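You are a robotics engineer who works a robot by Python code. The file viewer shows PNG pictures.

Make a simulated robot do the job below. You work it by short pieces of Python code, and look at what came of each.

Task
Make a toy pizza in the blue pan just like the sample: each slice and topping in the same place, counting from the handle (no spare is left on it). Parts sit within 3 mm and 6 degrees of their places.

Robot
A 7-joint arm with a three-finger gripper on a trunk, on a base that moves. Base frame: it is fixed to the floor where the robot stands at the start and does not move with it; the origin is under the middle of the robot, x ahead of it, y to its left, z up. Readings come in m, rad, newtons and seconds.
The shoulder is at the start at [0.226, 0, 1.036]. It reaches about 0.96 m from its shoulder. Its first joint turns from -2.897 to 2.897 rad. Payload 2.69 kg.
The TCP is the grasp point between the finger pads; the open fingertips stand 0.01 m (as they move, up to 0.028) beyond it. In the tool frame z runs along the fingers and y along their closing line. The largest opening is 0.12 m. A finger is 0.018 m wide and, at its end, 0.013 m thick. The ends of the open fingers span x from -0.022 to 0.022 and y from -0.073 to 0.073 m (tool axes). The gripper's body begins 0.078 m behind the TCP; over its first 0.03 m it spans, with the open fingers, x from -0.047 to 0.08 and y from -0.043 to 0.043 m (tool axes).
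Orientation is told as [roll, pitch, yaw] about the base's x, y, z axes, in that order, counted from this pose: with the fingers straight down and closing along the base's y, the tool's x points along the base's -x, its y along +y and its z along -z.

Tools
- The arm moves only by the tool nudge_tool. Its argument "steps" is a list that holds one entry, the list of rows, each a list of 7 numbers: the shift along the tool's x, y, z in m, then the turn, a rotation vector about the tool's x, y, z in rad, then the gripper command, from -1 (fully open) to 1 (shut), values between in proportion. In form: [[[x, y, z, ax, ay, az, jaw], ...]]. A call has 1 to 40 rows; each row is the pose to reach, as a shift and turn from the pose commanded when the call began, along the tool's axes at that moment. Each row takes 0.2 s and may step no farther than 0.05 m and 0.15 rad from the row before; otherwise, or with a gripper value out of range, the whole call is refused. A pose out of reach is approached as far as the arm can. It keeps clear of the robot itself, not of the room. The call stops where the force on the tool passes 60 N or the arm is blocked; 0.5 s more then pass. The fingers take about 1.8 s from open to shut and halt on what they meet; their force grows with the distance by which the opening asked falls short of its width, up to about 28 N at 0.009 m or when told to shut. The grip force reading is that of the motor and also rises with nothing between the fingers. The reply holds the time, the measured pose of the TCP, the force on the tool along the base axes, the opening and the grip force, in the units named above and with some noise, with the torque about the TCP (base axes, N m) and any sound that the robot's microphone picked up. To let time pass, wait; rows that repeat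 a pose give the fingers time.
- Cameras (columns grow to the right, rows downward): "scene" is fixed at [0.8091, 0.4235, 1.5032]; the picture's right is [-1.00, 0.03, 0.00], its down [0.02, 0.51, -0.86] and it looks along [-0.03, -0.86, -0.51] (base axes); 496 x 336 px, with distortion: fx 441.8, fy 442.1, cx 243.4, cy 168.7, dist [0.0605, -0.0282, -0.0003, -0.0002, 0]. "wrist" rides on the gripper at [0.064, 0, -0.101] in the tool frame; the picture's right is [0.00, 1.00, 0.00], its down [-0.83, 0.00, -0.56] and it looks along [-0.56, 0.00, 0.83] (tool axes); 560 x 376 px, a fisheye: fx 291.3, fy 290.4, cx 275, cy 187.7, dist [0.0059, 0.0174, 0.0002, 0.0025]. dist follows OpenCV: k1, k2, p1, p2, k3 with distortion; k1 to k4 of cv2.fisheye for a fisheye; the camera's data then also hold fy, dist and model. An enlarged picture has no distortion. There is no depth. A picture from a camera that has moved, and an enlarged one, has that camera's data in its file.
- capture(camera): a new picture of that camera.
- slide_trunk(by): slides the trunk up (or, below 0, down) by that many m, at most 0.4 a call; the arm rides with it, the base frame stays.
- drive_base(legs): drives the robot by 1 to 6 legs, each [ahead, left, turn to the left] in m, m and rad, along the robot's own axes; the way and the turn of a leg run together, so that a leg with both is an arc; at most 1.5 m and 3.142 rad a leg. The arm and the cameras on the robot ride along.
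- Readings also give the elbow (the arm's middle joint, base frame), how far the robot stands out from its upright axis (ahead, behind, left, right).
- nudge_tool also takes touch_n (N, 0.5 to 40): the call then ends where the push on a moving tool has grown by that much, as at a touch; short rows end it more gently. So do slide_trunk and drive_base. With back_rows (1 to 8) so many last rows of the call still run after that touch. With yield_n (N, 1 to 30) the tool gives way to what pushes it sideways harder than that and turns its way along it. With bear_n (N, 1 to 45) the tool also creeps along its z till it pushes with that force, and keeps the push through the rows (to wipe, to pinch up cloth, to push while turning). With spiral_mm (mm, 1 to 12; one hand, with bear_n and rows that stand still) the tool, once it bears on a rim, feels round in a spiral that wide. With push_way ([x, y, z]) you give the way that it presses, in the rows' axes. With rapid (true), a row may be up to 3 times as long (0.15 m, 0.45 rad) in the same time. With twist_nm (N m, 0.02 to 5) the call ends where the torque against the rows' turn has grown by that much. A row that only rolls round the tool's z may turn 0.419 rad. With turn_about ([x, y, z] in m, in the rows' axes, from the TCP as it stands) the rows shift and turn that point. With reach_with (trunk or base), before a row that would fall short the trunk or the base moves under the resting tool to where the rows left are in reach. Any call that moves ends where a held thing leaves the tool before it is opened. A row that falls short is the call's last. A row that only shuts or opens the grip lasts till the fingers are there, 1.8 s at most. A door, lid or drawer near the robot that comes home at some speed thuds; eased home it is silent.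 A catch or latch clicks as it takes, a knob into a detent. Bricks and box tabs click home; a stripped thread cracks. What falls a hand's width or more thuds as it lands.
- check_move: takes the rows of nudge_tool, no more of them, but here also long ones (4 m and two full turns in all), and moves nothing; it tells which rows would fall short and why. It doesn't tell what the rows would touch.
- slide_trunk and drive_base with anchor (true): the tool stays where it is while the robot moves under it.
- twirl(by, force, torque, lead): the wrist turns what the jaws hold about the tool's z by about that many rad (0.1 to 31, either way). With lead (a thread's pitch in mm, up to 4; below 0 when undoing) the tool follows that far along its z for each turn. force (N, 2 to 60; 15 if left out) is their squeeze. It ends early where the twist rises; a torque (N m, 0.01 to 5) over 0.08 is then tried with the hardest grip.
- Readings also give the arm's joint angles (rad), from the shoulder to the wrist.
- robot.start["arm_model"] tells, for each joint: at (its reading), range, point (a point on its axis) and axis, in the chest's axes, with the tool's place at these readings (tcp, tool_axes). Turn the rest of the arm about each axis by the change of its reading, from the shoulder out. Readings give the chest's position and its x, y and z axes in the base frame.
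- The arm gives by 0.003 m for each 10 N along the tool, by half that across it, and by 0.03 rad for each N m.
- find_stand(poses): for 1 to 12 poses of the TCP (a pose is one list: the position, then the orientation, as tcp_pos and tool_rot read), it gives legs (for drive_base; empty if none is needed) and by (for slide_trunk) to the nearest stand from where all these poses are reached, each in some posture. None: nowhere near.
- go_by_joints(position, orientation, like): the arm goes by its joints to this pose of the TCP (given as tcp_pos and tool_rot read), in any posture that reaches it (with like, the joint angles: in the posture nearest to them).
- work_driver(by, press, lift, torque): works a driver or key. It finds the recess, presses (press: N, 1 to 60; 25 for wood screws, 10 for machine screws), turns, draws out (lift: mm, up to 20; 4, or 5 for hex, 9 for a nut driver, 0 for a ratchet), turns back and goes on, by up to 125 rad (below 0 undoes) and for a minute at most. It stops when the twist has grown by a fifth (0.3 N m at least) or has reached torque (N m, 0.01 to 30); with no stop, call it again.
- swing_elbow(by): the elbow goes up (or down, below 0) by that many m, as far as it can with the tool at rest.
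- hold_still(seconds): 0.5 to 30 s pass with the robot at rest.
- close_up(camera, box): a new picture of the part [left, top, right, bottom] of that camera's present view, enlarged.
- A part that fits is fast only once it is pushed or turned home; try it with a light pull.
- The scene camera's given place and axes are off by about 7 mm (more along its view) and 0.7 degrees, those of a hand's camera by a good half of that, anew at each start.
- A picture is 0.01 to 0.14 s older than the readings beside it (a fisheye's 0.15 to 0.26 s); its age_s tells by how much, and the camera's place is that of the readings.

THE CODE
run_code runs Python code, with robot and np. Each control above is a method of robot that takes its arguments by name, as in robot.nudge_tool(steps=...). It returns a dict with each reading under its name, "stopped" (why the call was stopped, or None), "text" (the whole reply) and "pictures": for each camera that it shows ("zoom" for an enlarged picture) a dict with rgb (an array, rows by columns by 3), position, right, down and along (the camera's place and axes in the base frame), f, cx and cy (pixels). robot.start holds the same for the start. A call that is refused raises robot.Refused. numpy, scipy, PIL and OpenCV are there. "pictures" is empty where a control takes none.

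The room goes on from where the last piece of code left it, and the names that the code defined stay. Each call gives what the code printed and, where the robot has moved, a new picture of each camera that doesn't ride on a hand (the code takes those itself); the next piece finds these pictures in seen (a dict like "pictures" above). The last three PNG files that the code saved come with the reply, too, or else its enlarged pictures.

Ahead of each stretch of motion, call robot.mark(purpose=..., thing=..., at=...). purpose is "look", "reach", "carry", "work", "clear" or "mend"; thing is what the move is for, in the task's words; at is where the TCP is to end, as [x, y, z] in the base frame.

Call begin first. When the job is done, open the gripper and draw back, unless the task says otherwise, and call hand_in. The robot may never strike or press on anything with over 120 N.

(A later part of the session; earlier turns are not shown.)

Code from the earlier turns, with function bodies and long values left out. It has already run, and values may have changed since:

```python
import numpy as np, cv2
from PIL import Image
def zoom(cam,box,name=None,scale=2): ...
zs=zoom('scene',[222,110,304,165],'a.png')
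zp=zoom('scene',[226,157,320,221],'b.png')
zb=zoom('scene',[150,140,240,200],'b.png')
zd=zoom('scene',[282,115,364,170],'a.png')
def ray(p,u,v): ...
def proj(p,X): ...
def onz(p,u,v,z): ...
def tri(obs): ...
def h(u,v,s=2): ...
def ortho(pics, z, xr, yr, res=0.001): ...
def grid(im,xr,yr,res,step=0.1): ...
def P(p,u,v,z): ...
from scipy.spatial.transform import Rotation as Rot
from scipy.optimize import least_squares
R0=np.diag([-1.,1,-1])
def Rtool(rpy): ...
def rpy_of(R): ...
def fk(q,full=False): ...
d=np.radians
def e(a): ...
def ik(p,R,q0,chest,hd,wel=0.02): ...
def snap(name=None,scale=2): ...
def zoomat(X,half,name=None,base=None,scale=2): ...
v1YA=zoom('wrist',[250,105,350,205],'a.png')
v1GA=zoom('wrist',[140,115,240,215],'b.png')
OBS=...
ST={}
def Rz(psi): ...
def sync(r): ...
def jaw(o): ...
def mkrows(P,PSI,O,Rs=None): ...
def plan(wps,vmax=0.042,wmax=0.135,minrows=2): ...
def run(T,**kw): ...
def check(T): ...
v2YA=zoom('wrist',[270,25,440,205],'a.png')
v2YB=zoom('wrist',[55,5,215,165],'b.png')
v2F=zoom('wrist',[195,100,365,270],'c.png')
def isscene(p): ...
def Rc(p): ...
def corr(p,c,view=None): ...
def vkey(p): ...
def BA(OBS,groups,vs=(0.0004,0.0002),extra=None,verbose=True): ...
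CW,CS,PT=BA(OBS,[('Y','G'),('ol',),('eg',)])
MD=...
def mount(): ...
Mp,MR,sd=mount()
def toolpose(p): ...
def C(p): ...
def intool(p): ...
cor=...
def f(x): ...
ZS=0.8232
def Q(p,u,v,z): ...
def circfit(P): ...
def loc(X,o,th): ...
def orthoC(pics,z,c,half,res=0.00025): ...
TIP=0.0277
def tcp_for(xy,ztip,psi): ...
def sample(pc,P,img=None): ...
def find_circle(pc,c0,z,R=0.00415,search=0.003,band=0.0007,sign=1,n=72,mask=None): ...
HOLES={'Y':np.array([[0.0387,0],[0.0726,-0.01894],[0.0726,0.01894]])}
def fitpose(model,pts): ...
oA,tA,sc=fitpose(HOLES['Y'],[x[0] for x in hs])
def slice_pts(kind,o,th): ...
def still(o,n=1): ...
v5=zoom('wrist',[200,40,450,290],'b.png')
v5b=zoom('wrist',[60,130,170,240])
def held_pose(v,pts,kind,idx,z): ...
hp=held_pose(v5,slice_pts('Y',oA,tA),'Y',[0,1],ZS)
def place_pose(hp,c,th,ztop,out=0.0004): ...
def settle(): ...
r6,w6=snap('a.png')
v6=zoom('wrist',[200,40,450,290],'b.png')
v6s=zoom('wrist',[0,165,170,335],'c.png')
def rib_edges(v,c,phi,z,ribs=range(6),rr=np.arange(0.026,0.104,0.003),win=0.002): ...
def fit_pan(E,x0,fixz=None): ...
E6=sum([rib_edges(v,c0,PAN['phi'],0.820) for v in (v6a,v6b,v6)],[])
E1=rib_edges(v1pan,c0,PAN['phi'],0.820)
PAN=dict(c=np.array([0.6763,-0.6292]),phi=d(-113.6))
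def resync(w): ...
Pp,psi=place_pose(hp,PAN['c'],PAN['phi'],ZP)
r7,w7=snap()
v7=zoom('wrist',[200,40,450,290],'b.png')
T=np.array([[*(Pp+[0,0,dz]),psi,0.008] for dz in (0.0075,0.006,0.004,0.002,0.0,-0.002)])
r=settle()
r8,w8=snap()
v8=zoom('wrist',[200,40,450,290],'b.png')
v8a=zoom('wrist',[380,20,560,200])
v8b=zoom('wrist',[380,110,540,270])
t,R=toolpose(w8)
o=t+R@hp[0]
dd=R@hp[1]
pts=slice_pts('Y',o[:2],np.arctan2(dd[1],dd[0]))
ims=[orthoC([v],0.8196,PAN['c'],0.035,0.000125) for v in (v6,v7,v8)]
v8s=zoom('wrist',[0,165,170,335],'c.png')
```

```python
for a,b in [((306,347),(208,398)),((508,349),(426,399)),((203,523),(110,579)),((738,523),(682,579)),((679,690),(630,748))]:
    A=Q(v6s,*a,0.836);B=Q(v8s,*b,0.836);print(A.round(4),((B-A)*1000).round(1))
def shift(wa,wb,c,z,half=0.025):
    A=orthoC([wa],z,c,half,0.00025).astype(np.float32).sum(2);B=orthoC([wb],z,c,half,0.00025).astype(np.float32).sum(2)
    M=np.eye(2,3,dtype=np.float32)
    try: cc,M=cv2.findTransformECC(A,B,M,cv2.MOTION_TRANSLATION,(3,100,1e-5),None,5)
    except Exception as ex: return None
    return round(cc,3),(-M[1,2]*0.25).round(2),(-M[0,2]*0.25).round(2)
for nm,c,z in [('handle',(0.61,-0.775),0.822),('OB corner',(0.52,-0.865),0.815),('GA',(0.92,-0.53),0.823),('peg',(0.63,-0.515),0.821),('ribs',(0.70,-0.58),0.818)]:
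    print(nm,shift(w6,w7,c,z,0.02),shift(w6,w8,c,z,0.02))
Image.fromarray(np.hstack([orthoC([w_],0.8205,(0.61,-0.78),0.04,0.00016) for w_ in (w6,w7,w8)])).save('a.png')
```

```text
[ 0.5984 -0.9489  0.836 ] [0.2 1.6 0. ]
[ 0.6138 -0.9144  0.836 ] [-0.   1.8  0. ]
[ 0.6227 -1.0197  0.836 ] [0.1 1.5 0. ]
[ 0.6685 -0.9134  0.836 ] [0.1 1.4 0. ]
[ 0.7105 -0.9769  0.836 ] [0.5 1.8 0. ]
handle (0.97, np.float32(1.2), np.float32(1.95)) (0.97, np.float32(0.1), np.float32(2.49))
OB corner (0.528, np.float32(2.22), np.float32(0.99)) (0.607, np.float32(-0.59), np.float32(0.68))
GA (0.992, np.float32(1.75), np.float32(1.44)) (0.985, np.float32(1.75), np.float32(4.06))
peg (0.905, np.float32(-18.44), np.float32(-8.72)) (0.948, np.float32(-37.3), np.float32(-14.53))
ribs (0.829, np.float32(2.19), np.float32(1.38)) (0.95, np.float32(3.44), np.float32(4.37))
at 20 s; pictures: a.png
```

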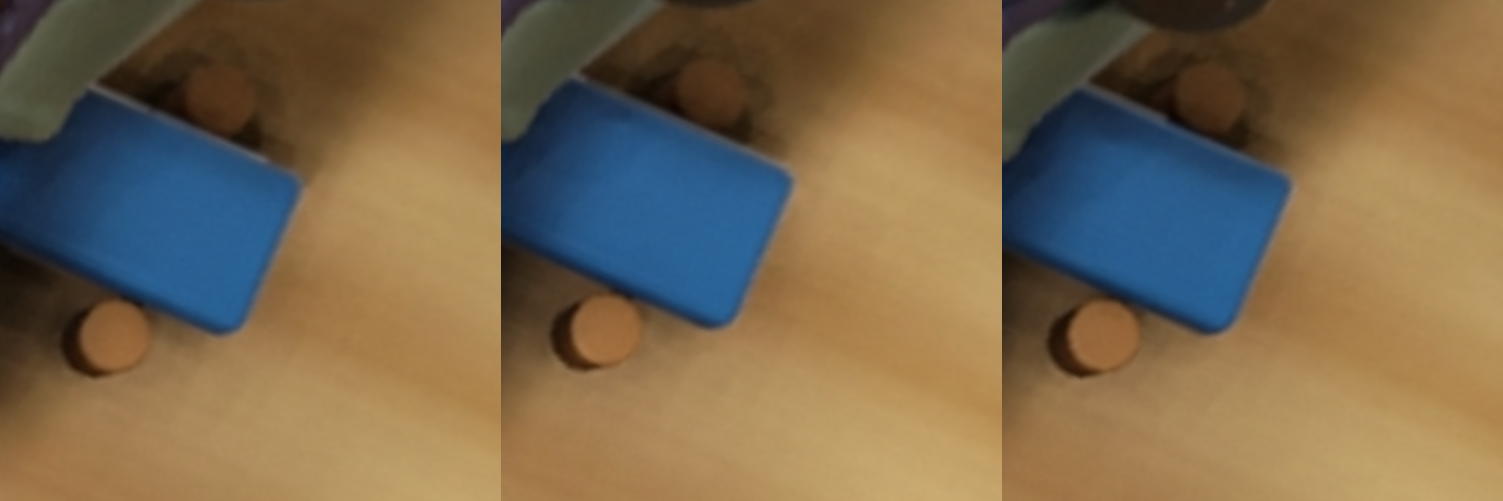

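```python
robot.mark(purpose='clear',thing='yellow slice',at=list(map(float,ST['p'])))
r=run(still(0.030,1))
r9,w9=snap()
v9=zoom('wrist',[200,40,450,290],'b.png')
print(toolpose(w9)[0]-Pp)
for z in (0.826,0.828):
  for v in (v8,v9):
    hs=[find_circle(C(v),q,z) for q in pts[:2]];print(z,fitpose(HOLES['Y'][:2],[x[0] for x in hs]),[round(x[1],5) for x in hs])
z9=zoom('scene',[226,157,320,221],'a.png')
```

```text
t 20.5 tcp [0.6374, -0.7222, 0.857] err mm [0. 0. 0.] rot [-0.002, -0.001, -0.407] (-0.407) F [0.3, -0.7, 1.0] open 0.03 grip 0.0 stop None
   q [-0.243, 1.787, 1.569, 1.92, 1.367, 1.497, 1.475] elbow [0.7769, -0.3902, 1.1127] trunk [-0.613, 0.001] []
[-0.00056989  0.00118186  0.00227799]
0.826 (array([ 0.67701752, -0.62807662]), np.float64(-1.9845225208476152), np.float64(1.020894357745308)) [np.float64(0.00419), np.float64(0.00419)]
0.826 (array([ 0.67671233, -0.62821457]), np.float64(-1.9836815909608714), np.float64(1.0135825184801164)) [np.float64(0.00416), np.float64(0.00415)]
0.828 (array([ 0.67597206, -0.62832481]), np.float64(-1.9846097531333502), np.float64(1.0060282364025994)) [np.float64(0.00413), np.float64(0.00413)]
0.828 (array([ 0.67567154, -0.62845709]), np.float64(-1.9838365821390438), np.float64(0.9987744667740531)) [np.float64(0.0041), np.float64(0.00409)]
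at 21 s; pictures: scene, b.png, a.png
```

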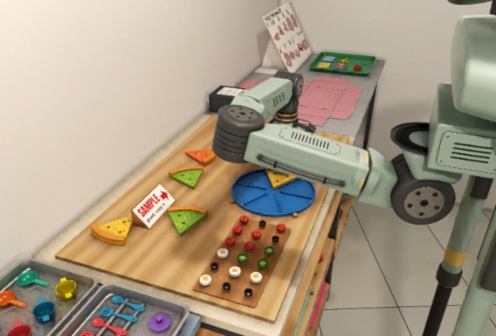

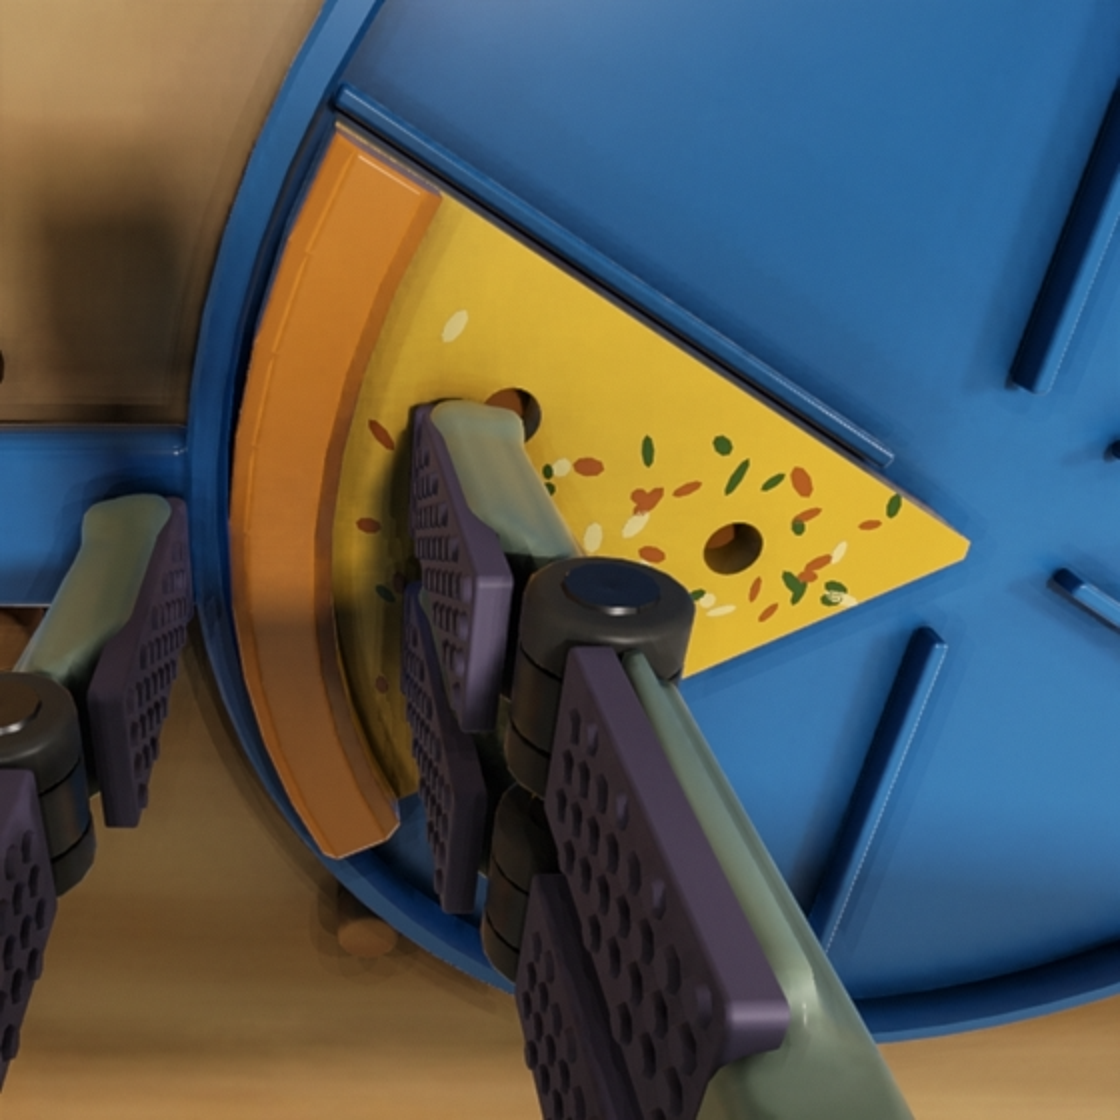

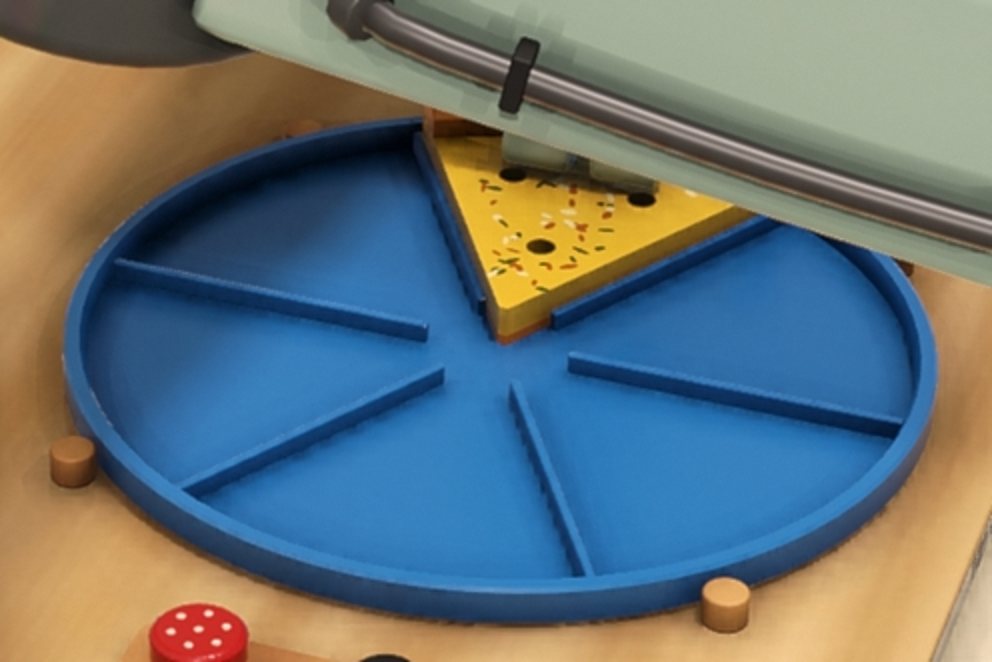

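```python
v9g=zoom('wrist',[470,235,560,325]); v9o=zoom('wrist',[0,40,90,150])
VIEWS={}
def addview(name,p,rd,cmd=None):
    t,R=toolpose(p)
    pos=(t+np.array(rd[0]))/2; ro=(rpy_of(R)+np.array(rd[1]))/2
    if abs(rpy_of(R)[2]-rd[1][2])>1: ro[2]=rd[1][2]
    VIEWS[name]=dict(key=vkey(p),prior=np.r_[pos,ro],est=np.r_[pos,ro],cmd=cmd,w=p)
    return VIEWS[name]
for n,i in [(0,0),(1,1),(2,2),(5,5),(6,6),(7,7),(8,8)]: addview(n,MD[i][2],MD[i][:2])
def viewof(p):
    if 'view' in p: return p['view']
    k=vkey(p)
    return min(VIEWS,key=lambda n:np.linalg.norm(np.array(VIEWS[n]['key'])-k))
def campose(est,cw):
    R=Rtool(est[3:]);Rm=R@MR;pos=est[:3]+R@Mp+Rm@cw[3:];return pos,Rm@Rot.from_rotvec(cw[:3]).as_matrix()
def withpose(p,pos,R):
    q=dict(p);q['position']=pos;q['right'],q['down'],q['along']=R.T;return q
def C(p):
    if isscene(p): return corr(p,CS)
    return withpose(p,*campose(VIEWS[viewof(p)]['est'],CW))
def C_old(p): return corr(p,CS) if isscene(p) else corr(p,CW)
PO=[]   # (picture, landmark, uv, sigma px)
def obs_circle(p,name,X,R=0.00412,sign=1,search=0.003,sig=0.25,Cf=None,minin=0.7):
    pc=(Cf or C)(p);uv=proj(pc,X)[0];H,W=p['rgb'].shape[:2]
    if not(5<uv[0]<W-5 and 5<uv[1]<H-5): return None
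    c,Rr,rms,inl=find_circle(pc,X,X[2],R=R,search=search,sign=sign,band=min(0.0007,R*0.6))
    if inl<minin or abs(Rr-R)>0.0003: print('reject',name,viewof(p) if not isscene(p) else 's',round(Rr,4),inl);return None
    PO.append((p,name,proj(pc,np.r_[c,X[2]])[0],sig));return c
LM={k:v.copy() for k,v in PT.items()}
for k,o in OBS.items():
    for p,q in o:
        if k[0] in 'YG':
            if obs_circle(p,k,onz(C_old(p),*h(*q),ZS),search=0.001,Cf=C_old,minin=0.55,sig=0.3) is None: PO.append((p,k,np.array(h(*q)),0.6))
        else: PO.append((p,k,np.array(h(*q)),0.8))
for k in ['YB2','YB1']: obs_circle(v5b,k,LM[k],Cf=C_old)
for k in ['GA0','GA1']: obs_circle(v9g,k,LM[k],search=0.008,minin=0.5,sig=0.5)
for i,(a,b,s_) in enumerate([((306,347),(208,398),(780,296)),((508,349),(426,399),(741,351)),((203,523),(110,579),(667,191)),((738,523),(682,579),(545,355)),((679,690),(630,748),(380,259))]):
    k='SS%d'%i;LM[k]=Q(v6s,*a,0.836)
    for p,q in ((v6s,a),(v8s,b),(zs,s_)):
        if isscene(p) or obs_circle(p,k,Q(p,*q,0.836),R=0.0011,sign=-1,search=0.001,sig=0.3) is None: PO.append((p,k,np.array(h(*q)),0.7))
# placed yellow slice
for i,q in enumerate([(541,246),(641,199),(513,173)]):
    k='P0_%d'%i;LM[k]=Q(z9,*q,0.827);PO.append((z9,k,np.array(h(*q)),0.6));print(k,LM[k])
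obs_circle(v9,'P0_0',LM['P0_0']);obs_circle(v9,'P0_1',LM['P0_1'],minin=0.4)
print(len(PO))
Image.fromarray(v9g['rgb']).save('a.png')
```

```text
reject YA1 0 0.004 0.5
reject YA2 0 0.004 0.4722222222222222
reject GA0 0 0.0039 0.5138888888888888
reject GA1 0 0.004 0.5277777777777778
reject YB0 0 0.004 0.4305555555555556
reject YB1 0 0.004 0.4861111111111111
reject YB2 0 0.004 0.4166666666666667
reject SS2 6 0.0011 0.6666666666666666
reject SS2 8 0.0011 0.5277777777777778
P0_0 [ 0.66062249 -0.66409726  0.827     ]
P0_1 [ 0.62980896 -0.68768874  0.827     ]
P0_2 [ 0.66429382 -0.70362098  0.827     ]
82
at 21 s; pictures: a.png
```

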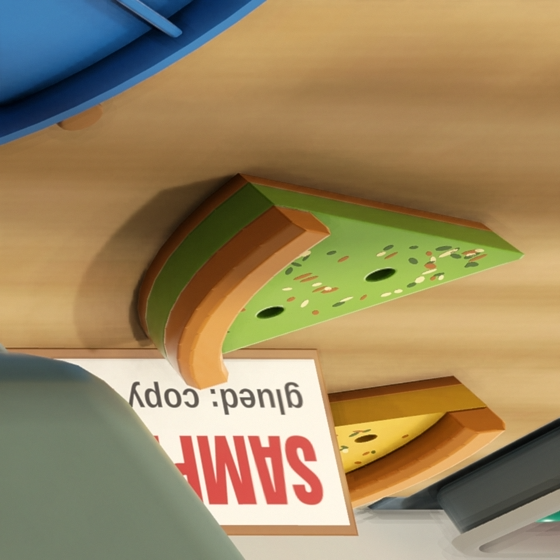

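```python
PAN['z']=0.8196;PAN['w']=0.001
RO=[]
FING=[(v2F,np.array([a,s*0.0363/2,0]),np.array(h(*q))) for (a,s),q in cor]
GROUPS=[('YA','YB','GA','GB','OA','OB'),('ol',),('eg',),('SS',),('P',),('sa',)]
REL=[]  # (viewa,viewb,commanded xy shift)
TILT=np.array([-0.0012,-0.0006])
def BA2(verbose=True):
    global CW,CS,TIP
    vn=list(VIEWS);names=sorted({k for _,k,_,_ in PO});nv=len(vn)
    x0=np.r_[CW,CS,PAN['c'],PAN['phi'],PAN['z'],PAN['w'],TIP,np.concatenate([VIEWS[n]['est'] for n in vn]),np.concatenate([LM[k] for k in names])]
    pics={}
    for p,k,uv,sg in PO: pics.setdefault(id(p),[p,[],[],[]]);e_=pics[id(p)];e_[1].append(names.index(k));e_[2].append(uv);e_[3].append(sg)
    ribs={}
    for p,k,sg,uv in RO:
        cam=withpose(p,np.zeros(3),np.eye(3));ribs.setdefault(id(p),[p,[],[],[]]);e_=ribs[id(p)];e_[1].append(k);e_[2].append(sg);e_[3].append(ray(cam,*uv))
    vo={i:(None if isscene(e_[0]) else vn.index(viewof(e_[0]))) for D in (pics,ribs) for i,e_ in D.items()}
    gi=[[i for i,k in enumerate(names) if k.startswith(g)] for g in GROUPS]
    def f(x,det=False):
        cw,cs,pn,tip=x[:6],x[6:12],x[12:17],x[17];vv=x[18:18+6*nv].reshape(nv,6);X=x[18+6*nv:].reshape(-1,3)
        cp=[campose(v,cw) for v in vv];res=[];D=[]
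        def PC(i,p): return corr(p,cs) if vo[i] is None else withpose(p,*cp[vo[i]])
        for i,(p,idx,uv,sg) in pics.items():
            rr=(proj(PC(i,p),X[idx])-np.array(uv))/np.array(sg)[:,None];res.append(rr.ravel())
            if det: D+=[(names[j],'s' if vo[i] is None else vn[vo[i]],r_.round(1).tolist()) for j,r_ in zip(idx,rr) if np.abs(r_).max()>2.5]
        for i,(p,k,sg,dr) in ribs.items():
            pc=PC(i,p);R=np.stack([pc['right'],pc['down'],pc['along']],1);dw=np.array(dr)@R.T;o=pc['position']
            P=o[:2]+dw[:,:2]*((pn[3]-o[2])/dw[:,2])[:,None];a=pn[2]+d(120+60*np.array(k))
            rr=((P[:,0]-pn[0])*np.cos(a)+(P[:,1]-pn[1])*np.sin(a)-np.array(sg)*pn[4]);res.append(rr/(0.0005 if vo[i] is not None else 0.001))
            if det: D.append(('rib','s' if vo[i] is None else vn[vo[i]],{kk:round(rr[np.array(k)==kk].mean()*1e3,2) for kk in set(k)}))
        pt=campose(np.zeros(6),cw)
        for p,X_,uv in FING: res.append((proj(withpose(p,*pt),R0@(X_+[0,0,tip]))[0]-uv)/1.5)
        res.append([(tip-0.0277)/0.0005,(pn[4]-0.001)/0.0001]);res+=[cw[:3]/0.007,cw[3:]/0.004,cs[:3]/0.012,cs[3:]/0.012]
        for n,v in zip(vn,vv):
            s=3 if n==0 else 1;dv=v-VIEWS[n]['prior'];dv[5]=(dv[5]+np.pi)%(2*np.pi)-np.pi
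            res+=[dv[:3]/0.0005/s,dv[3:]/0.0012/s,(v[3:5]-TILT)/0.001/s]
        for a,b,dl in REL: res.append(((vv[vn.index(b)]-vv[vn.index(a)])[:len(dl)]-dl)/0.0004)
        for g in gi:
            if len(g)>1: res.append((X[g,2]-X[g,2].mean())/0.00015)
        return D if det else np.concatenate(res)
    s=least_squares(f,x0,x_scale=0.001,loss='soft_l1',f_scale=2);x=s.x
    sd=np.sqrt(np.diag(np.linalg.pinv(s.jac.T@s.jac)))
    CW,CS=x[:6].copy(),x[6:12].copy();PAN.update(c=x[12:14].copy(),phi=x[14],z=x[15],w=x[16]);TIP=x[17]
    for n,v in zip(vn,x[18:18+6*nv].reshape(nv,6)): VIEWS[n]['est']=v.copy()
    for k,X in zip(names,x[18+6*nv:].reshape(-1,3)): LM[k]=X.copy()
    if verbose:
        print('cost',round(2*s.cost,1),len(s.fun)-len(x));print('CW',CW.round(4),sd[:6].round(4));print('CS',CS.round(4));print('PAN',PAN,np.degrees(PAN['phi']),sd[12:17].round(4),'tip',TIP)
        for n in vn: print(n,VIEWS[n]['est'].round(4),((VIEWS[n]['est']-VIEWS[n]['prior'])*1e3).round(1))
        print([(GROUPS[i][0],round(LM[names[g[0]]][2],4)) for i,g in enumerate(gi) if g]);print(f(x,True))
FO=np.zeros(3)
REL+=[(6,7,np.array([0.00245,0.00034])),(7,8,np.array([-0.00115,-0.0014]))]
RO+=E6+E1
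BA2()
RO+=sum([rib_edges(v,PAN['c'],PAN['phi'],PAN['z'],win=0.0012) for v in (v7,v8a,v8b,zp)],[])
BA2()
```

```text
cost 65.3 447
CW [ 0.0031 -0.0002  0.0037  0.0007 -0.0024 -0.0041] [0.0009 0.0011 0.001  0.0002 0.0003 0.0008]
CS [ 0.0058  0.0077  0.0081  0.007  -0.002   0.0182]
PAN {'c': array([ 0.67650659, -0.62923007]), 'phi': np.float64(-1.9828453211076555), 'z': np.float64(0.8197650517301539), 'w': np.float64(0.0010348557776529677)} -113.60866832673115 [0.0005 0.0004 0.0013 0.0009 0.0001] tip 0.027717030223812156
0 [ 6.4450e-01  1.0250e-01  1.0268e+00 -2.0000e-04 -2.0000e-04  1.2000e-03] [ 0.   0.7  0.6  0.3 -0.9  0.4]
1 [ 8.6350e-01 -3.6800e-01  1.0264e+00 -7.0000e-04 -5.0000e-04 -4.0260e-01] [ 0.1  0.3  0.5 -0.5 -0.4  0.1]
2 [ 1.0138e+00 -3.9350e-01  8.9000e-01 -1.9000e-03 -1.0000e-04  9.9370e-01] [-0.1 -0.3  0.1  0.4 -0.5 -0.1]
5 [ 0.9841 -0.4363  0.8541 -0.0012 -0.0015  0.9957] [-0.3  0.  -0.3  0.4  1.4 -0.1]
6 [ 6.345e-01 -7.221e-01  8.736e-01 -1.200e-03 -7.000e-04 -4.065e-01] [ 0.9  0.8 -0.3  0.6 -0.  -0. ]
7 [ 6.374e-01 -7.215e-01  8.642e-01 -1.000e-03 -5.000e-04 -4.070e-01] [-0.1 -0.   0.  -0.2 -0.1  0. ]
8 [ 6.365e-01 -7.227e-01  8.578e-01 -1.600e-03 -4.000e-04 -4.061e-01] [-0.2 -0.8 -0.  -0.1 -0.1 -0. ]
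[('YA', np.float64(0.8227)), ('ol', np.float64(0.8312)), ('eg', np.float64(0.8323)), ('SS', np.float64(0.8353)), ('P', np.float64(0.8266)), ('sa', np.float64(0.8318))]
[('rib', 6, {1: np.float64(-0.07), 3: np.float64(0.05), 4: np.float64(-0.04)}), ('rib', 6, {1: np.float64(-0.01), 3: np.float64(-0.07), 4: np.float64(-0.02)}), ('rib', 6, {1: np.float64(0.02), 3: np.float64(-0.1), 4: np.float64(0.0)}), ('rib', 1, {0: np.float64(0.01), 1: np.float64(0.0), 2: np.float64(-0.02), 3: np.float64(-0.02), 4: np.float64(0.04), 5: np.float64(-0.08)})]
cost 77.5 756
CW [ 0.0032 -0.0004  0.0037  0.0007 -0.0024 -0.0041] [0.0008 0.001  0.001  0.0002 0.0003 0.0008]
CS [ 0.0058  0.0076  0.0081  0.0071 -0.0021  0.0183]
PAN {'c': array([ 0.67644599, -0.62915596]), 'phi': np.float64(-1.9830814172084104), 'z': np.float64(0.8200437472060689), 'w': np.float64(0.0010422167171856742)} -113.62219563686389 [0.0004 0.0003 0.0012 0.0008 0.0001] tip 0.027717292625159866
0 [ 6.4450e-01  1.0250e-01  1.0268e+00 -1.0000e-04 -3.0000e-04  1.3000e-03] [ 0.   0.7  0.6  0.4 -0.9  0.4]
1 [ 8.6350e-01 -3.6800e-01  1.0265e+00 -8.0000e-04 -6.0000e-04 -4.0260e-01] [ 0.1  0.3  0.6 -0.6 -0.4  0. ]
2 [ 1.0138e+00 -3.9360e-01  8.9000e-01 -1.8000e-03 -1.0000e-04  9.9370e-01] [-0.1 -0.3  0.2  0.5 -0.5 -0.1]
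5 [ 0.9841 -0.4363  0.8541 -0.0013 -0.0015  0.9957] [-0.3 -0.  -0.3  0.3  1.4 -0.2]
6 [ 6.346e-01 -7.220e-01  8.738e-01 -1.100e-03 -6.000e-04 -4.065e-01] [ 0.9  0.9 -0.1  0.7 -0.  -0. ]
7 [ 6.373e-01 -7.216e-01  8.638e-01 -1.200e-03 -5.000e-04 -4.069e-01] [-0.2 -0.1 -0.4 -0.4 -0.2  0.1]
8 [ 6.365e-01 -7.227e-01  8.579e-01 -1.600e-03 -4.000e-04 -4.061e-01] [-0.2 -0.7  0.1 -0.1 -0.1 -0.1]
[('YA', np.float64(0.8228)), ('ol', np.float64(0.8313)), ('eg', np.float64(0.8323)), ('SS', np.float64(0.8354)), ('P', np.float64(0.8267)), ('sa', np.float64(0.8319))]
[('rib', 6, {1: np.float64(-0.08), 3: np.float64(0.05), 4: np.float64(-0.03)}), ('rib', 6, {1: np.float64(-0.01), 3: np.float64(-0.07), 4: np.float64(-0.01)}), ('rib', 6, {1: np.float64(0.02), 3: np.float64(-0.11), 4: np.float64(0.01)}), ('rib', 1, {0: np.float64(0.01), 1: np.float64(0.02), 2: np.float64(-0.01), 3: np.float64(-0.03), 4: np.float64(0.05), 5: np.float64(-0.07)}), ('rib', 7, {1: np.float64(-0.02), 4: np.float64(-0.09)}), ('rib', 8, {1: np.float64(-0.12), 3: np.float64(0.04), 4: np.float64(-0.01)}), ('rib', 8, {1: np.float64(0.05), 3: np.float64(-0.04), 4: np.float64(-0.0)}), ('rib', 's', {0: np.float64(-0.03), 1: np.float64(-0.09), 2: np.float64(0.03), 3: np.float64(-0.04), 4: np.float64(-0.05), 5: np.float64(0.01)})]
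at 21 s; pictures: none, as the robot has not moved
```

```python
ZS=0.8228;ZP=0.8267
def est_tool(n): v=VIEWS[n]['est'];return v[:3],Rtool(v[3:])
def held_pose(v,pts,kind,idx,z):
    hs=[find_circle(C(v),pts[i],z)[0] for i in idx]
    o,th,sc=fitpose(HOLES[kind][idx],hs); t,R=est_tool(viewof(v))
    return R.T@(np.r_[o,z]-t),R.T@np.r_[e(th),0],sc
o,th,sc=fitpose(HOLES['Y'],[LM[k][:2] for k in('YB0','YB2','YB1')]);print('YB',o,np.degrees(th),sc);SL={'YB':(o,th)}
o,th,sc=fitpose(HOLES['Y'],[LM[k][:2] for k in('YA0','YA1','YA2')]);print('YA',o,np.degrees(th),sc)
hp=held_pose(v5,slice_pts('Y',oA+[0.002,-0.001],tA),'Y',[0,1],ZS);print(hp)
for n in (6,7,8):
    t,R=est_tool(n);o=t+R@hp[0];dd=R@hp[1];print(n,(loc(o,PAN['c'],PAN['phi'])*1e3).round(2),o[2].round(4),np.degrees(np.arctan2(dd[1],dd[0])-PAN['phi']).round(2))
o,th,sc=fitpose(HOLES['Y'],[LM['P0_%d'%i][:2] for i in range(3)]);print('placed',loc(o,PAN['c'],PAN['phi'])*1e3,np.degrees(th-PAN['phi']),sc)
# green slice model from GA's outline
tipc=(Q(v1GA,1043,430,ZS)+Q(v1GA,1044,452,ZS))[:2]/2;c1=Q(v1GA,245,246,ZS)[:2];c2=Q(v1GA,594,895,ZS)[:2]
o,th,sc=fitpose([[0.0052,0],[0.0842,-0.0465],[0.0842,0.0465]],[tipc,c1,c2]);print('GA',o,np.degrees(th),sc,[(loc(LM[k],o,th)*1e3).round(2) for k in('GA0','GA1')])
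SL['GA']=(o,th);HOLES['G']=np.array([loc(LM[k],o,th) for k in('GA0','GA1')])
for k,p,hs_,ap in [('GB',zb,[(439,431),(353,391)],(478,511)),('OA',zb,[(503,146),(610,163)],(387,128)),('OB',zd,[(551,324),(430,326)],(684,322))]:
    H=[find_circle(C(p),Q(p,*q,ZS),ZS,search=0.001)[0] for q in hs_];A=Q(p,*ap,ZS)[:2]
    print(k,H,A,[np.linalg.norm(x-A)+0.0052 for x in H])
    if k=='GB': SL[k]=fitpose(HOLES['G'],H)[:2]
    else:
        HOLES['O']=np.array([[0.042,0],[0.076,0]]);SL[k]=fitpose(HOLES['O'],H)[:2]
print({k:(v[0].round(4),np.degrees(v[1]).round(1)) for k,v in SL.items()})
```

```text
YB [ 1.04324921 -0.52824788] 57.41557179043836 1.0026040353699672
YA [ 0.91637484 -0.33256941] -33.486857286655095 1.002645488934426
(array([-7.48495768e-05,  1.00702783e-01,  3.12130065e-02]), array([ 0.00588723, -0.99998189,  0.00124854]), np.float64(1.0035138735127036))
6 [ 1.15 -1.66] 0.8425 -0.0
7 [-0.3   0.75] 0.8325 -0.03
8 [1.03 0.37] 0.8265 0.01
placed [1.41586747 1.0588397 ] -0.5312637347257891 1.0130363767667678
GA [ 0.92256567 -0.43999328] -97.95694821676406 1.0047696136524014 [array([46.75, -0.15]), array([74.76, 16.81])]
GB [array([ 0.91266312, -0.69342953]), array([ 0.93699072, -0.71547055])] [ 0.90018287 -0.65378818] [np.float64(0.04675951245138851), np.float64(0.0770298856817621)]
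OA [array([ 0.90390295, -0.85251991]), array([ 0.87209394, -0.84014379])] [ 0.93848967 -0.86503208] [np.float64(0.0419803652964522), np.float64(0.07610711714193182)]
OB [array([ 0.46499486, -0.91119593]), array([ 0.49901745, -0.91153941])] [ 0.42767224 -0.91063842] [np.float64(0.042526786196755026), np.float64(0.07655090013231199)]
{'YB': (array([ 1.0432, -0.5282]), np.float64(57.4)), 'GA': (array([ 0.9226, -0.44  ]), np.float64(-98.0)), 'GB': (array([ 0.8995, -0.6486]), np.float64(-73.4)), 'OA': (array([ 0.943 , -0.8677]), np.float64(158.7)), 'OB': (array([ 0.423 , -0.9108]), np.float64(-0.6))}
at 21 s; pictures: none, as the robot has not moved
```

```python
HOLES['Y']=HOLES['Y']*1.0026
HOLES['O']=np.array([[0.0422,0],[0.0763,0]])
def look(name=None,wait=True):
    r=settle() if wait else ST['r']
    _,w=snap(name); n=max(VIEWS)+1
    addview(n,w,(r['tcp_pos'],r['tool_rot'])); w['view']=n
    v=VIEWS[n]; v['est'][3:5]=(v['est'][3:5]+2*TILT)/3; v['cmd']=np.r_[ST['p'],ST['psi']]; v['F']=r['ft_force']
    return n,w
def zm(n,X,half,name=None,scale=2):
    z=zoomat(X,half,name,base=C(VIEWS[n]['w']),scale=scale); z['view']=n; return z
def syncview(n):
    v=VIEWS[n]['est'];ST['p']=v[:3].copy();ST['psi']+=((v[5]-ST['psi']+np.pi)%(2*np.pi)-np.pi);ST['R']=Rz(ST['psi'])
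def near(psi,ref): return ref+((psi-ref+np.pi)%(2*np.pi)-np.pi)
def grasp_pose(o,th,inside,ref,clear=0.0015):
    psi=near(th+(np.pi/2 if inside else -np.pi/2),ref)
    return np.r_[o+(0.1012 if inside else 0.1026)*e(th),ZS+clear+TIP],psi
def fly(goal,psi,op,lift=0.025,zc=0.90,op0=None,vmax=0.042,pre=None):
    p0=ST['p'].copy();s0=ST['psi'];op0=ST['open'] if op0 is None else op0
    D=np.linalg.norm((goal-p0)[:2]);u=(goal-p0)[:2]/max(D,1e-6)
    a=min(0.3,0.09/max(D,1e-6))
    wps=[(np.r_[p0[:2]+u*0.002,p0[2]+lift],s0+0.01*(psi-s0),op0),
         (np.r_[p0[:2]+u*D*a,zc],s0+(psi-s0)*a,op0+(op-op0)*0.5),
         (np.r_[p0[:2]+u*D*(1-a*0.4),max(goal[2],(zc+goal[2])/2+0.004)],s0+(psi-s0)*(1-a*0.4),op),(goal,psi,op)]
    return plan(wps,vmax=vmax)
syncview(8)
G,psi=grasp_pose(*SL['GB'],True,d(17));print(G,np.degrees(psi))
T=fly(G+[0,0,0.022],psi,0.032);print(len(T),check(T))
robot.mark(purpose='reach',thing='green slice',at=list(map(float,G)))
r=run(T)
n,w=look('a.png')
def measure_slice(n,key,name=None,z=None,search=0.004):
    z=ZS if z is None else z
    kind=key[0];o,th=SL[key];v=zm(n,np.r_[o+0.06*e(th),z],100,name)
    hs=[find_circle(C(v),q,z,search=search) for q in slice_pts(kind,o,th)]
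    idx=[i for i,x in enumerate(hs) if x[3]>0.7 and abs(x[1]-0.00412)<0.0002]
    print([(round(x[1]*1e3,2),round(x[3],2)) for x in hs])
    if len(idx)<2: return v,None
    o2,th2,sc=fitpose(HOLES[kind][idx],[hs[i][0] for i in idx]);print(key,'shift mm',((o2+0.07*e(th2)-o-0.07*e(th))*1e3).round(1),'deg',np.degrees(near(th2,th)-th).round(2),'scale',round(sc,4))
    return v,(o2,near(th2,th),sc,idx,hs)
v,m=measure_slice(n,'GB','b.png')
```

```text
[ 0.92842567 -0.74558628  0.85201729] 16.63684109533242
9 every row is in reach
t 22.8 tcp [0.9282, -0.7471, 0.8719] err mm [-0.2 -1.5 -2.1] rot [0.0, 0.006, 0.294] (0.290) F [0.8, 0.3, 0.0] open 0.0313 grip 0.0 stop None
   q [-0.159, 1.74, 1.656, 0.986, 1.375, 1.595, 1.621] elbow [0.778, -0.4193, 1.0945] trunk [-0.613, 0.001] []
[(np.float64(4.14), np.float64(1.0)), (np.float64(4.12), np.float64(0.33))]
at 23 s; pictures: scene, a.png, b.png
```

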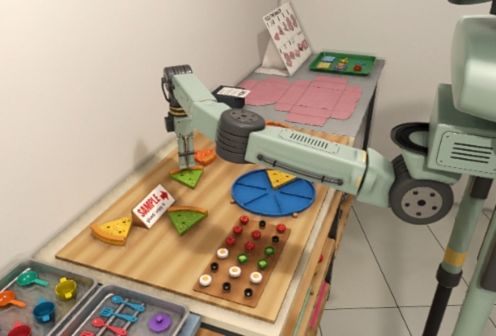

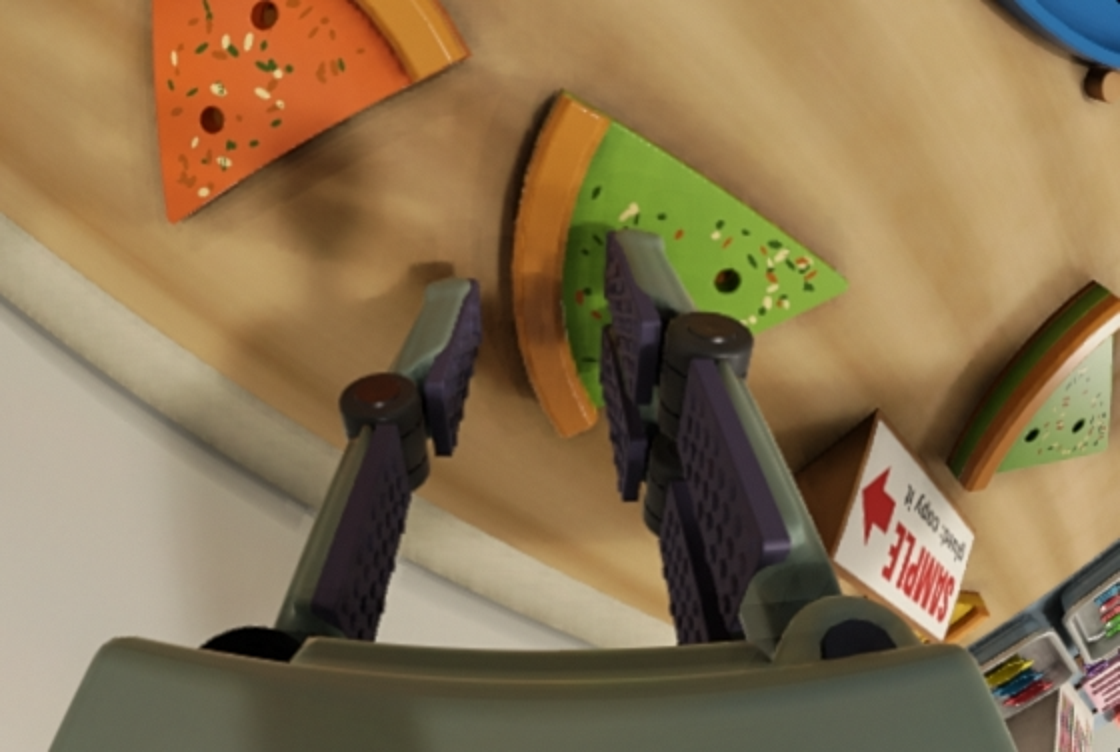

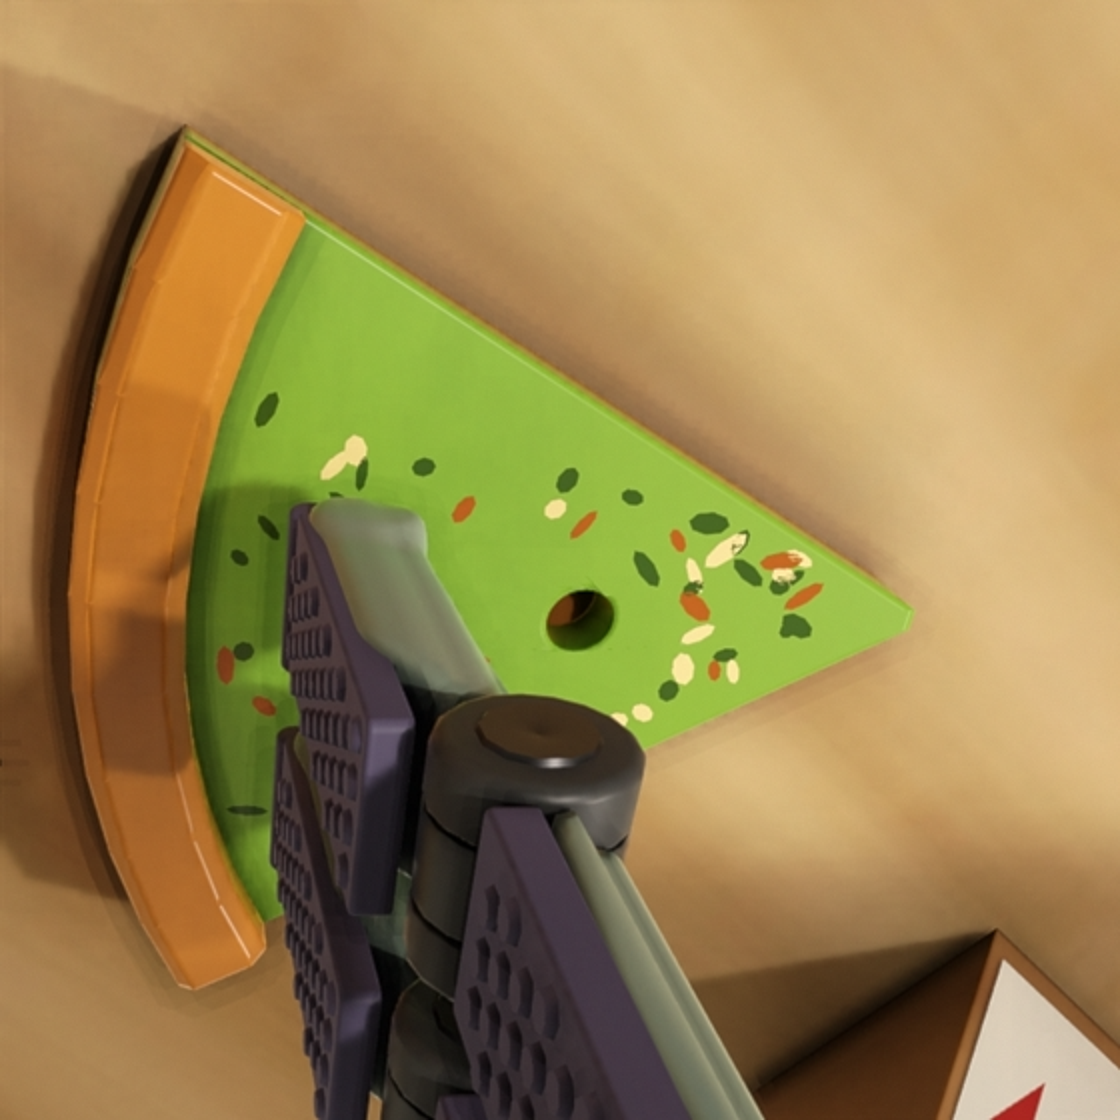

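```python
from scipy import ndimage as ndi
RES=0.000125
def ortho_local(pc,o,th,z):
    xs=np.arange(0,0.1,RES);ys=np.arange(-0.05,0.05,RES);X,Y=np.meshgrid(xs,ys,indexing='ij')
    P=o+X.ravel()[:,None]*e(th)+Y.ravel()[:,None]*e(th+np.pi/2)
    uv=proj(pc,np.c_[P,np.full(len(P),z)]).astype(np.float32);H,W=pc['rgb'].shape[:2]
    mx,my=uv[:,0].reshape(X.shape),uv[:,1].reshape(X.shape)
    ok=(mx>1)&(mx<W-2)&(my>1)&(my<H-2)&(np.hypot(X,Y)<0.096)&(np.abs(Y)<X*0.577+0.001)
    return cv2.remap(pc['rgb'],mx,my,cv2.INTER_LINEAR),ok
def blobs(pc,o,th,z):
    im,ok=ortho_local(pc,o,th,z)
    sm=cv2.resize(im,None,fx=0.25,fy=0.25,interpolation=cv2.INTER_AREA)
    bg=cv2.resize(cv2.medianBlur(sm,31),im.shape[1::-1],interpolation=cv2.INTER_LINEAR)
    L=np.log(im+25.)-np.log(bg+25.);L=L-0.6*L.mean(2,keepdims=True)
    D=np.linalg.norm(L,axis=2);m=(D>0.17)
    lab,nl=ndi.label(m);out=[]
    for i,sl in enumerate(ndi.find_objects(lab),1):
        mm=lab[sl]==i
        if not ok[sl][mm].all(): continue
        dd=D[sl]*mm;mm=mm&(dd>0.5*np.percentile(dd[mm],80))
        A=mm.sum()*RES**2*1e6
        if A<2 or A>30: continue
        ii,jj=np.nonzero(mm);col=L[sl][mm].mean(0)
        out.append([(ii.mean()+sl[0].start)*RES,(jj.mean()+sl[1].start)*RES-0.05,A,*(col/np.linalg.norm(col))])
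    return np.array(out).reshape(-1,6)
TPL={}
def match(kind,B,tol):
    T_=TPL[kind];pr=[(i,j) for i,a in enumerate(T_) for j,b in enumerate(B) if np.hypot(*(a[:2]-b[:2]))<tol and 0.65<a[2]/b[2]<1.5 and a[3:]@b[3:]>0.8]
    if len(pr)<4: return None
    A=np.array([T_[i,0]+1j*T_[i,1] for i,j in pr]);Bq=np.array([B[j,0]+1j*B[j,1] for i,j in pr]);best=None
    for i in range(len(pr)):
        for j in range(i):
            if abs(A[i]-A[j])<0.015: continue
            s=(Bq[i]-Bq[j])/(A[i]-A[j])
            if abs(s-1)>0.15: continue
            inl=np.abs(s*(A-A[i])+Bq[i]-Bq)<0.0003
            if best is None or inl.sum()>best.sum(): best=inl
    if best is None or best.sum()<4: return None
    for tol_ in (0.00025,0.00018,0.00018):
        M=np.c_[A[best],np.ones(best.sum())];s,t=np.linalg.lstsq(M,Bq[best],rcond=None)[0];er=np.abs(s*A+t-Bq)
        if (er<tol_).sum()>=4: best=er<tol_
    return s,t,A[best],Bq[best],np.sqrt(np.mean(er[best]**2))
def locate(v,kind,o,th,z,tol=0.006,fitz=True,verbose=True):
    pc=C(v);o=np.array(o[:2],float)
    for it in range(3):
        m=match(kind,blobs(pc,o,th,z),tol if it==0 else 0.0015)
        if m is None: print('no match');return None
        s,t,A,Bq,rms=m
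        W=o+Bq.real[:,None]*e(th)+Bq.imag[:,None]*e(th+np.pi/2);uv=proj(pc,np.c_[W,np.full(len(W),z)])
        if fitz:
            cz=pc['position'];k=1/abs(s);W=cz[:2]+(W-cz[:2])*k;z=cz[2]+(z-cz[2])*k
        o,th2,sc=fitpose(np.c_[A.real,A.imag],W);th=near(th2,th)
    if verbose: print(kind,'n',len(A),'rms %.3f'%(rms*1e3),'o',o.round(5),'th %.2f'%np.degrees(th),'z %.4f'%z,'sc %.4f'%sc)
    return dict(o=o,th=th,z=z,A=np.c_[A.real,A.imag],uv=uv,pic=v)
oY,tY,_=fitpose(HOLES['Y'],[LM[k][:2] for k in('YA0','YA1','YA2')])
TPL['Y']=blobs(C(v1YA),oY,tY,ZS)
oG,tG=SL['GA']; TPL['G']=blobs(C(v1GA),oG,tG,ZS)
print(len(TPL['Y']),len(TPL['G']))
locate(v2YA,'Y',oY,tY,ZS);locate(v2YB,'Y',*SL['YB'],ZS);locate(v9,'Y',PAN['c'],PAN['phi'],ZP);locate(v5,'Y',oA,tA,ZS)
L=locate(v,'G',*SL['GB'],ZS);print(SL['GB'],VIEWS[n]['est'],VIEWS[n]['cmd'])
vOA=zoom('wrist',[65,0,245,120],'a.png');vOA['view']=n
```

```text
30 39
Y n 15 rms 0.037 o [ 0.91631 -0.3325 ] th -33.49 z 0.8230 sc 1.0000
Y n 25 rms 0.038 o [ 1.04309 -0.52836] th 57.47 z 0.8229 sc 1.0000
Y n 13 rms 0.027 o [ 0.6765  -0.63025] th -113.68 z 0.8267 sc 1.0000
Y n 15 rms 0.038 o [ 0.89962 -0.38137] th -33.27 z 0.8229 sc 1.0000
G n 24 rms 0.041 o [ 0.89966 -0.64992] th -73.14 z 0.8225 sc 1.0000
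(array([ 0.89945165, -0.64862264]), np.float64(-1.2804286725502458)) [ 9.28465726e-01 -7.47515942e-01  8.72198882e-01 -9.69166794e-04
 -5.83052634e-06  2.91150632e-01] [ 0.92842567 -0.74558628  0.87401729  0.29036765]
at 23 s; pictures: a.png
```

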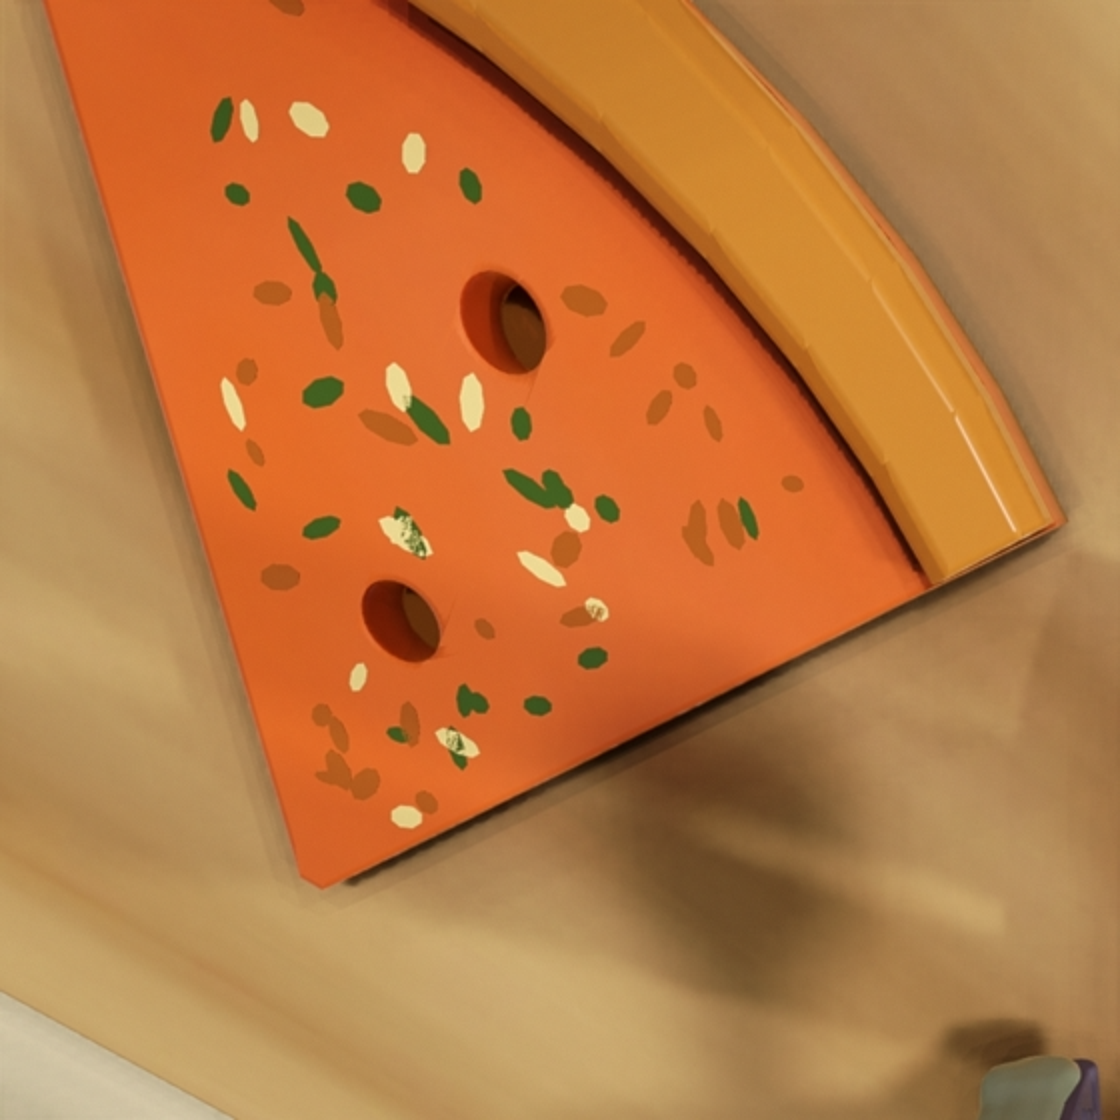

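```python
zl=L['z']
ho=[find_circle(C(vOA),q,zl) for q in slice_pts('O',*SL['OA'])];print(ho)
th=np.arctan2(*(ho[1][0]-ho[0][0])[::-1]);tipc=(Q(vOA,301,876,zl)+Q(vOA,323,888,zl))[:2]/2;o=tipc-0.0052*e(th)
HOLES['O']=np.array([[loc(x[0],o,th)[0],0] for x in ho]);print(HOLES['O'],loc(ho[0][0],o,th),loc(Q(vOA,932,586,zl),o,th),o,np.degrees(th))
SL['OA']=(o,th);TPL['O']=blobs(C(vOA),o,th,zl);print(len(TPL['O']))
def take_slice(n,L,key,inside,thing,opn=0.032):
    syncview(n)
    G,psi=grasp_pose(L['o'],L['th'],inside,ST['psi']);G[2]+=L['z']-ZS
    print('move',((G-ST['p'])*1e3).round(1),np.degrees(psi-ST['psi']).round(2))
    robot.mark(purpose='reach',thing=thing,at=list(map(float,G)))
    dz=ST['p'][2]-G[2]
    T=np.array([[*(G+[0,0,dz*f_]),psi,opn] for f_ in (0.75,0.5,0.25,0.08,0)])
    r=run(T,touch_n=4)
    if r['stopped']: return None
    n2,w=look(wait=False);v=zm(n2,np.r_[L['o']+0.06*e(L['th']),ZS],110,'a.png')
    L2=locate(v,key[0],L['o'],L['th'],L['z'])
    if L2 is None or np.linalg.norm(L2['o']-L['o'])>0.003: print('slice moved?');return None
    r=run(still(0.007 if inside else 0.0055,2))
    n3,w=look(wait=False);v=zm(n3,np.r_[L['o']+0.06*e(L['th']),ZS],110,'b.png')
    L3=locate(v,key[0],L['o'],L['th'],L['z']);t,R=est_tool(n3)
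    hp=(R.T@(np.r_[L3['o'],L3['z']]-t),R.T@np.r_[e(L3['th']),0]);print('held',hp)
    return hp
SL['GB']=(L['o'],L['th'])
hp=take_slice(n,L,'GB',True,'green slice')
```

```text
[(array([ 0.90419313, -0.85312592]), np.float64(0.004146110877510806), np.float64(0.033296038712220234), np.float64(1.0)), (array([ 0.87250383, -0.84087838]), np.float64(0.004144633067944337), np.float64(0.026758944292630524), np.float64(1.0))]
[[0.04237072 0.        ]
 [0.07634444 0.        ]] [0.04237072 0.00010589] [ 0.08257687 -0.04593155] [ 0.94375297 -0.8683018 ] 158.86908194022294
33
move [  0.5   0.7 -20.5] 0.17
t 24.6 tcp [0.9285, -0.7441, 0.8533] err mm [-0.5  2.7  1.6] rot [0.0, 0.002, 0.291] (0.294) F [0.0, -0.1, 0.5] open 0.0313 grip 0.1 stop None
   q [-0.171, 1.717, 1.67, 1.012, 1.393, 1.566, 1.614] elbow [0.7795, -0.4168, 1.0835] trunk [-0.613, 0.001] []
G n 20 rms 0.041 o [ 0.8987  -0.64822] th -73.12 z 0.8218 sc 1.0000
t 25.8 tcp [0.9285, -0.7441, 0.8533] err mm [-0.5  2.7  1.6] rot [0.0, 0.002, 0.291] (0.294) F [0.8, 0.1, 0.2] open 0.0157 grip 24.3 stop None
   q [-0.171, 1.717, 1.67, 1.012, 1.393, 1.564, 1.614] elbow [0.7776, -0.4159, 1.0822] trunk [-0.613, 0.001] []
G n 22 rms 0.038 o [ 0.89973 -0.64781] th -73.81 z 0.8228 sc 1.0000
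held (array([-0.00023247,  0.10078591,  0.03003056]), array([ 8.89805935e-03, -9.99959990e-01,  9.17603502e-04]))
at 26 s; pictures: scene, a.png, b.png
```

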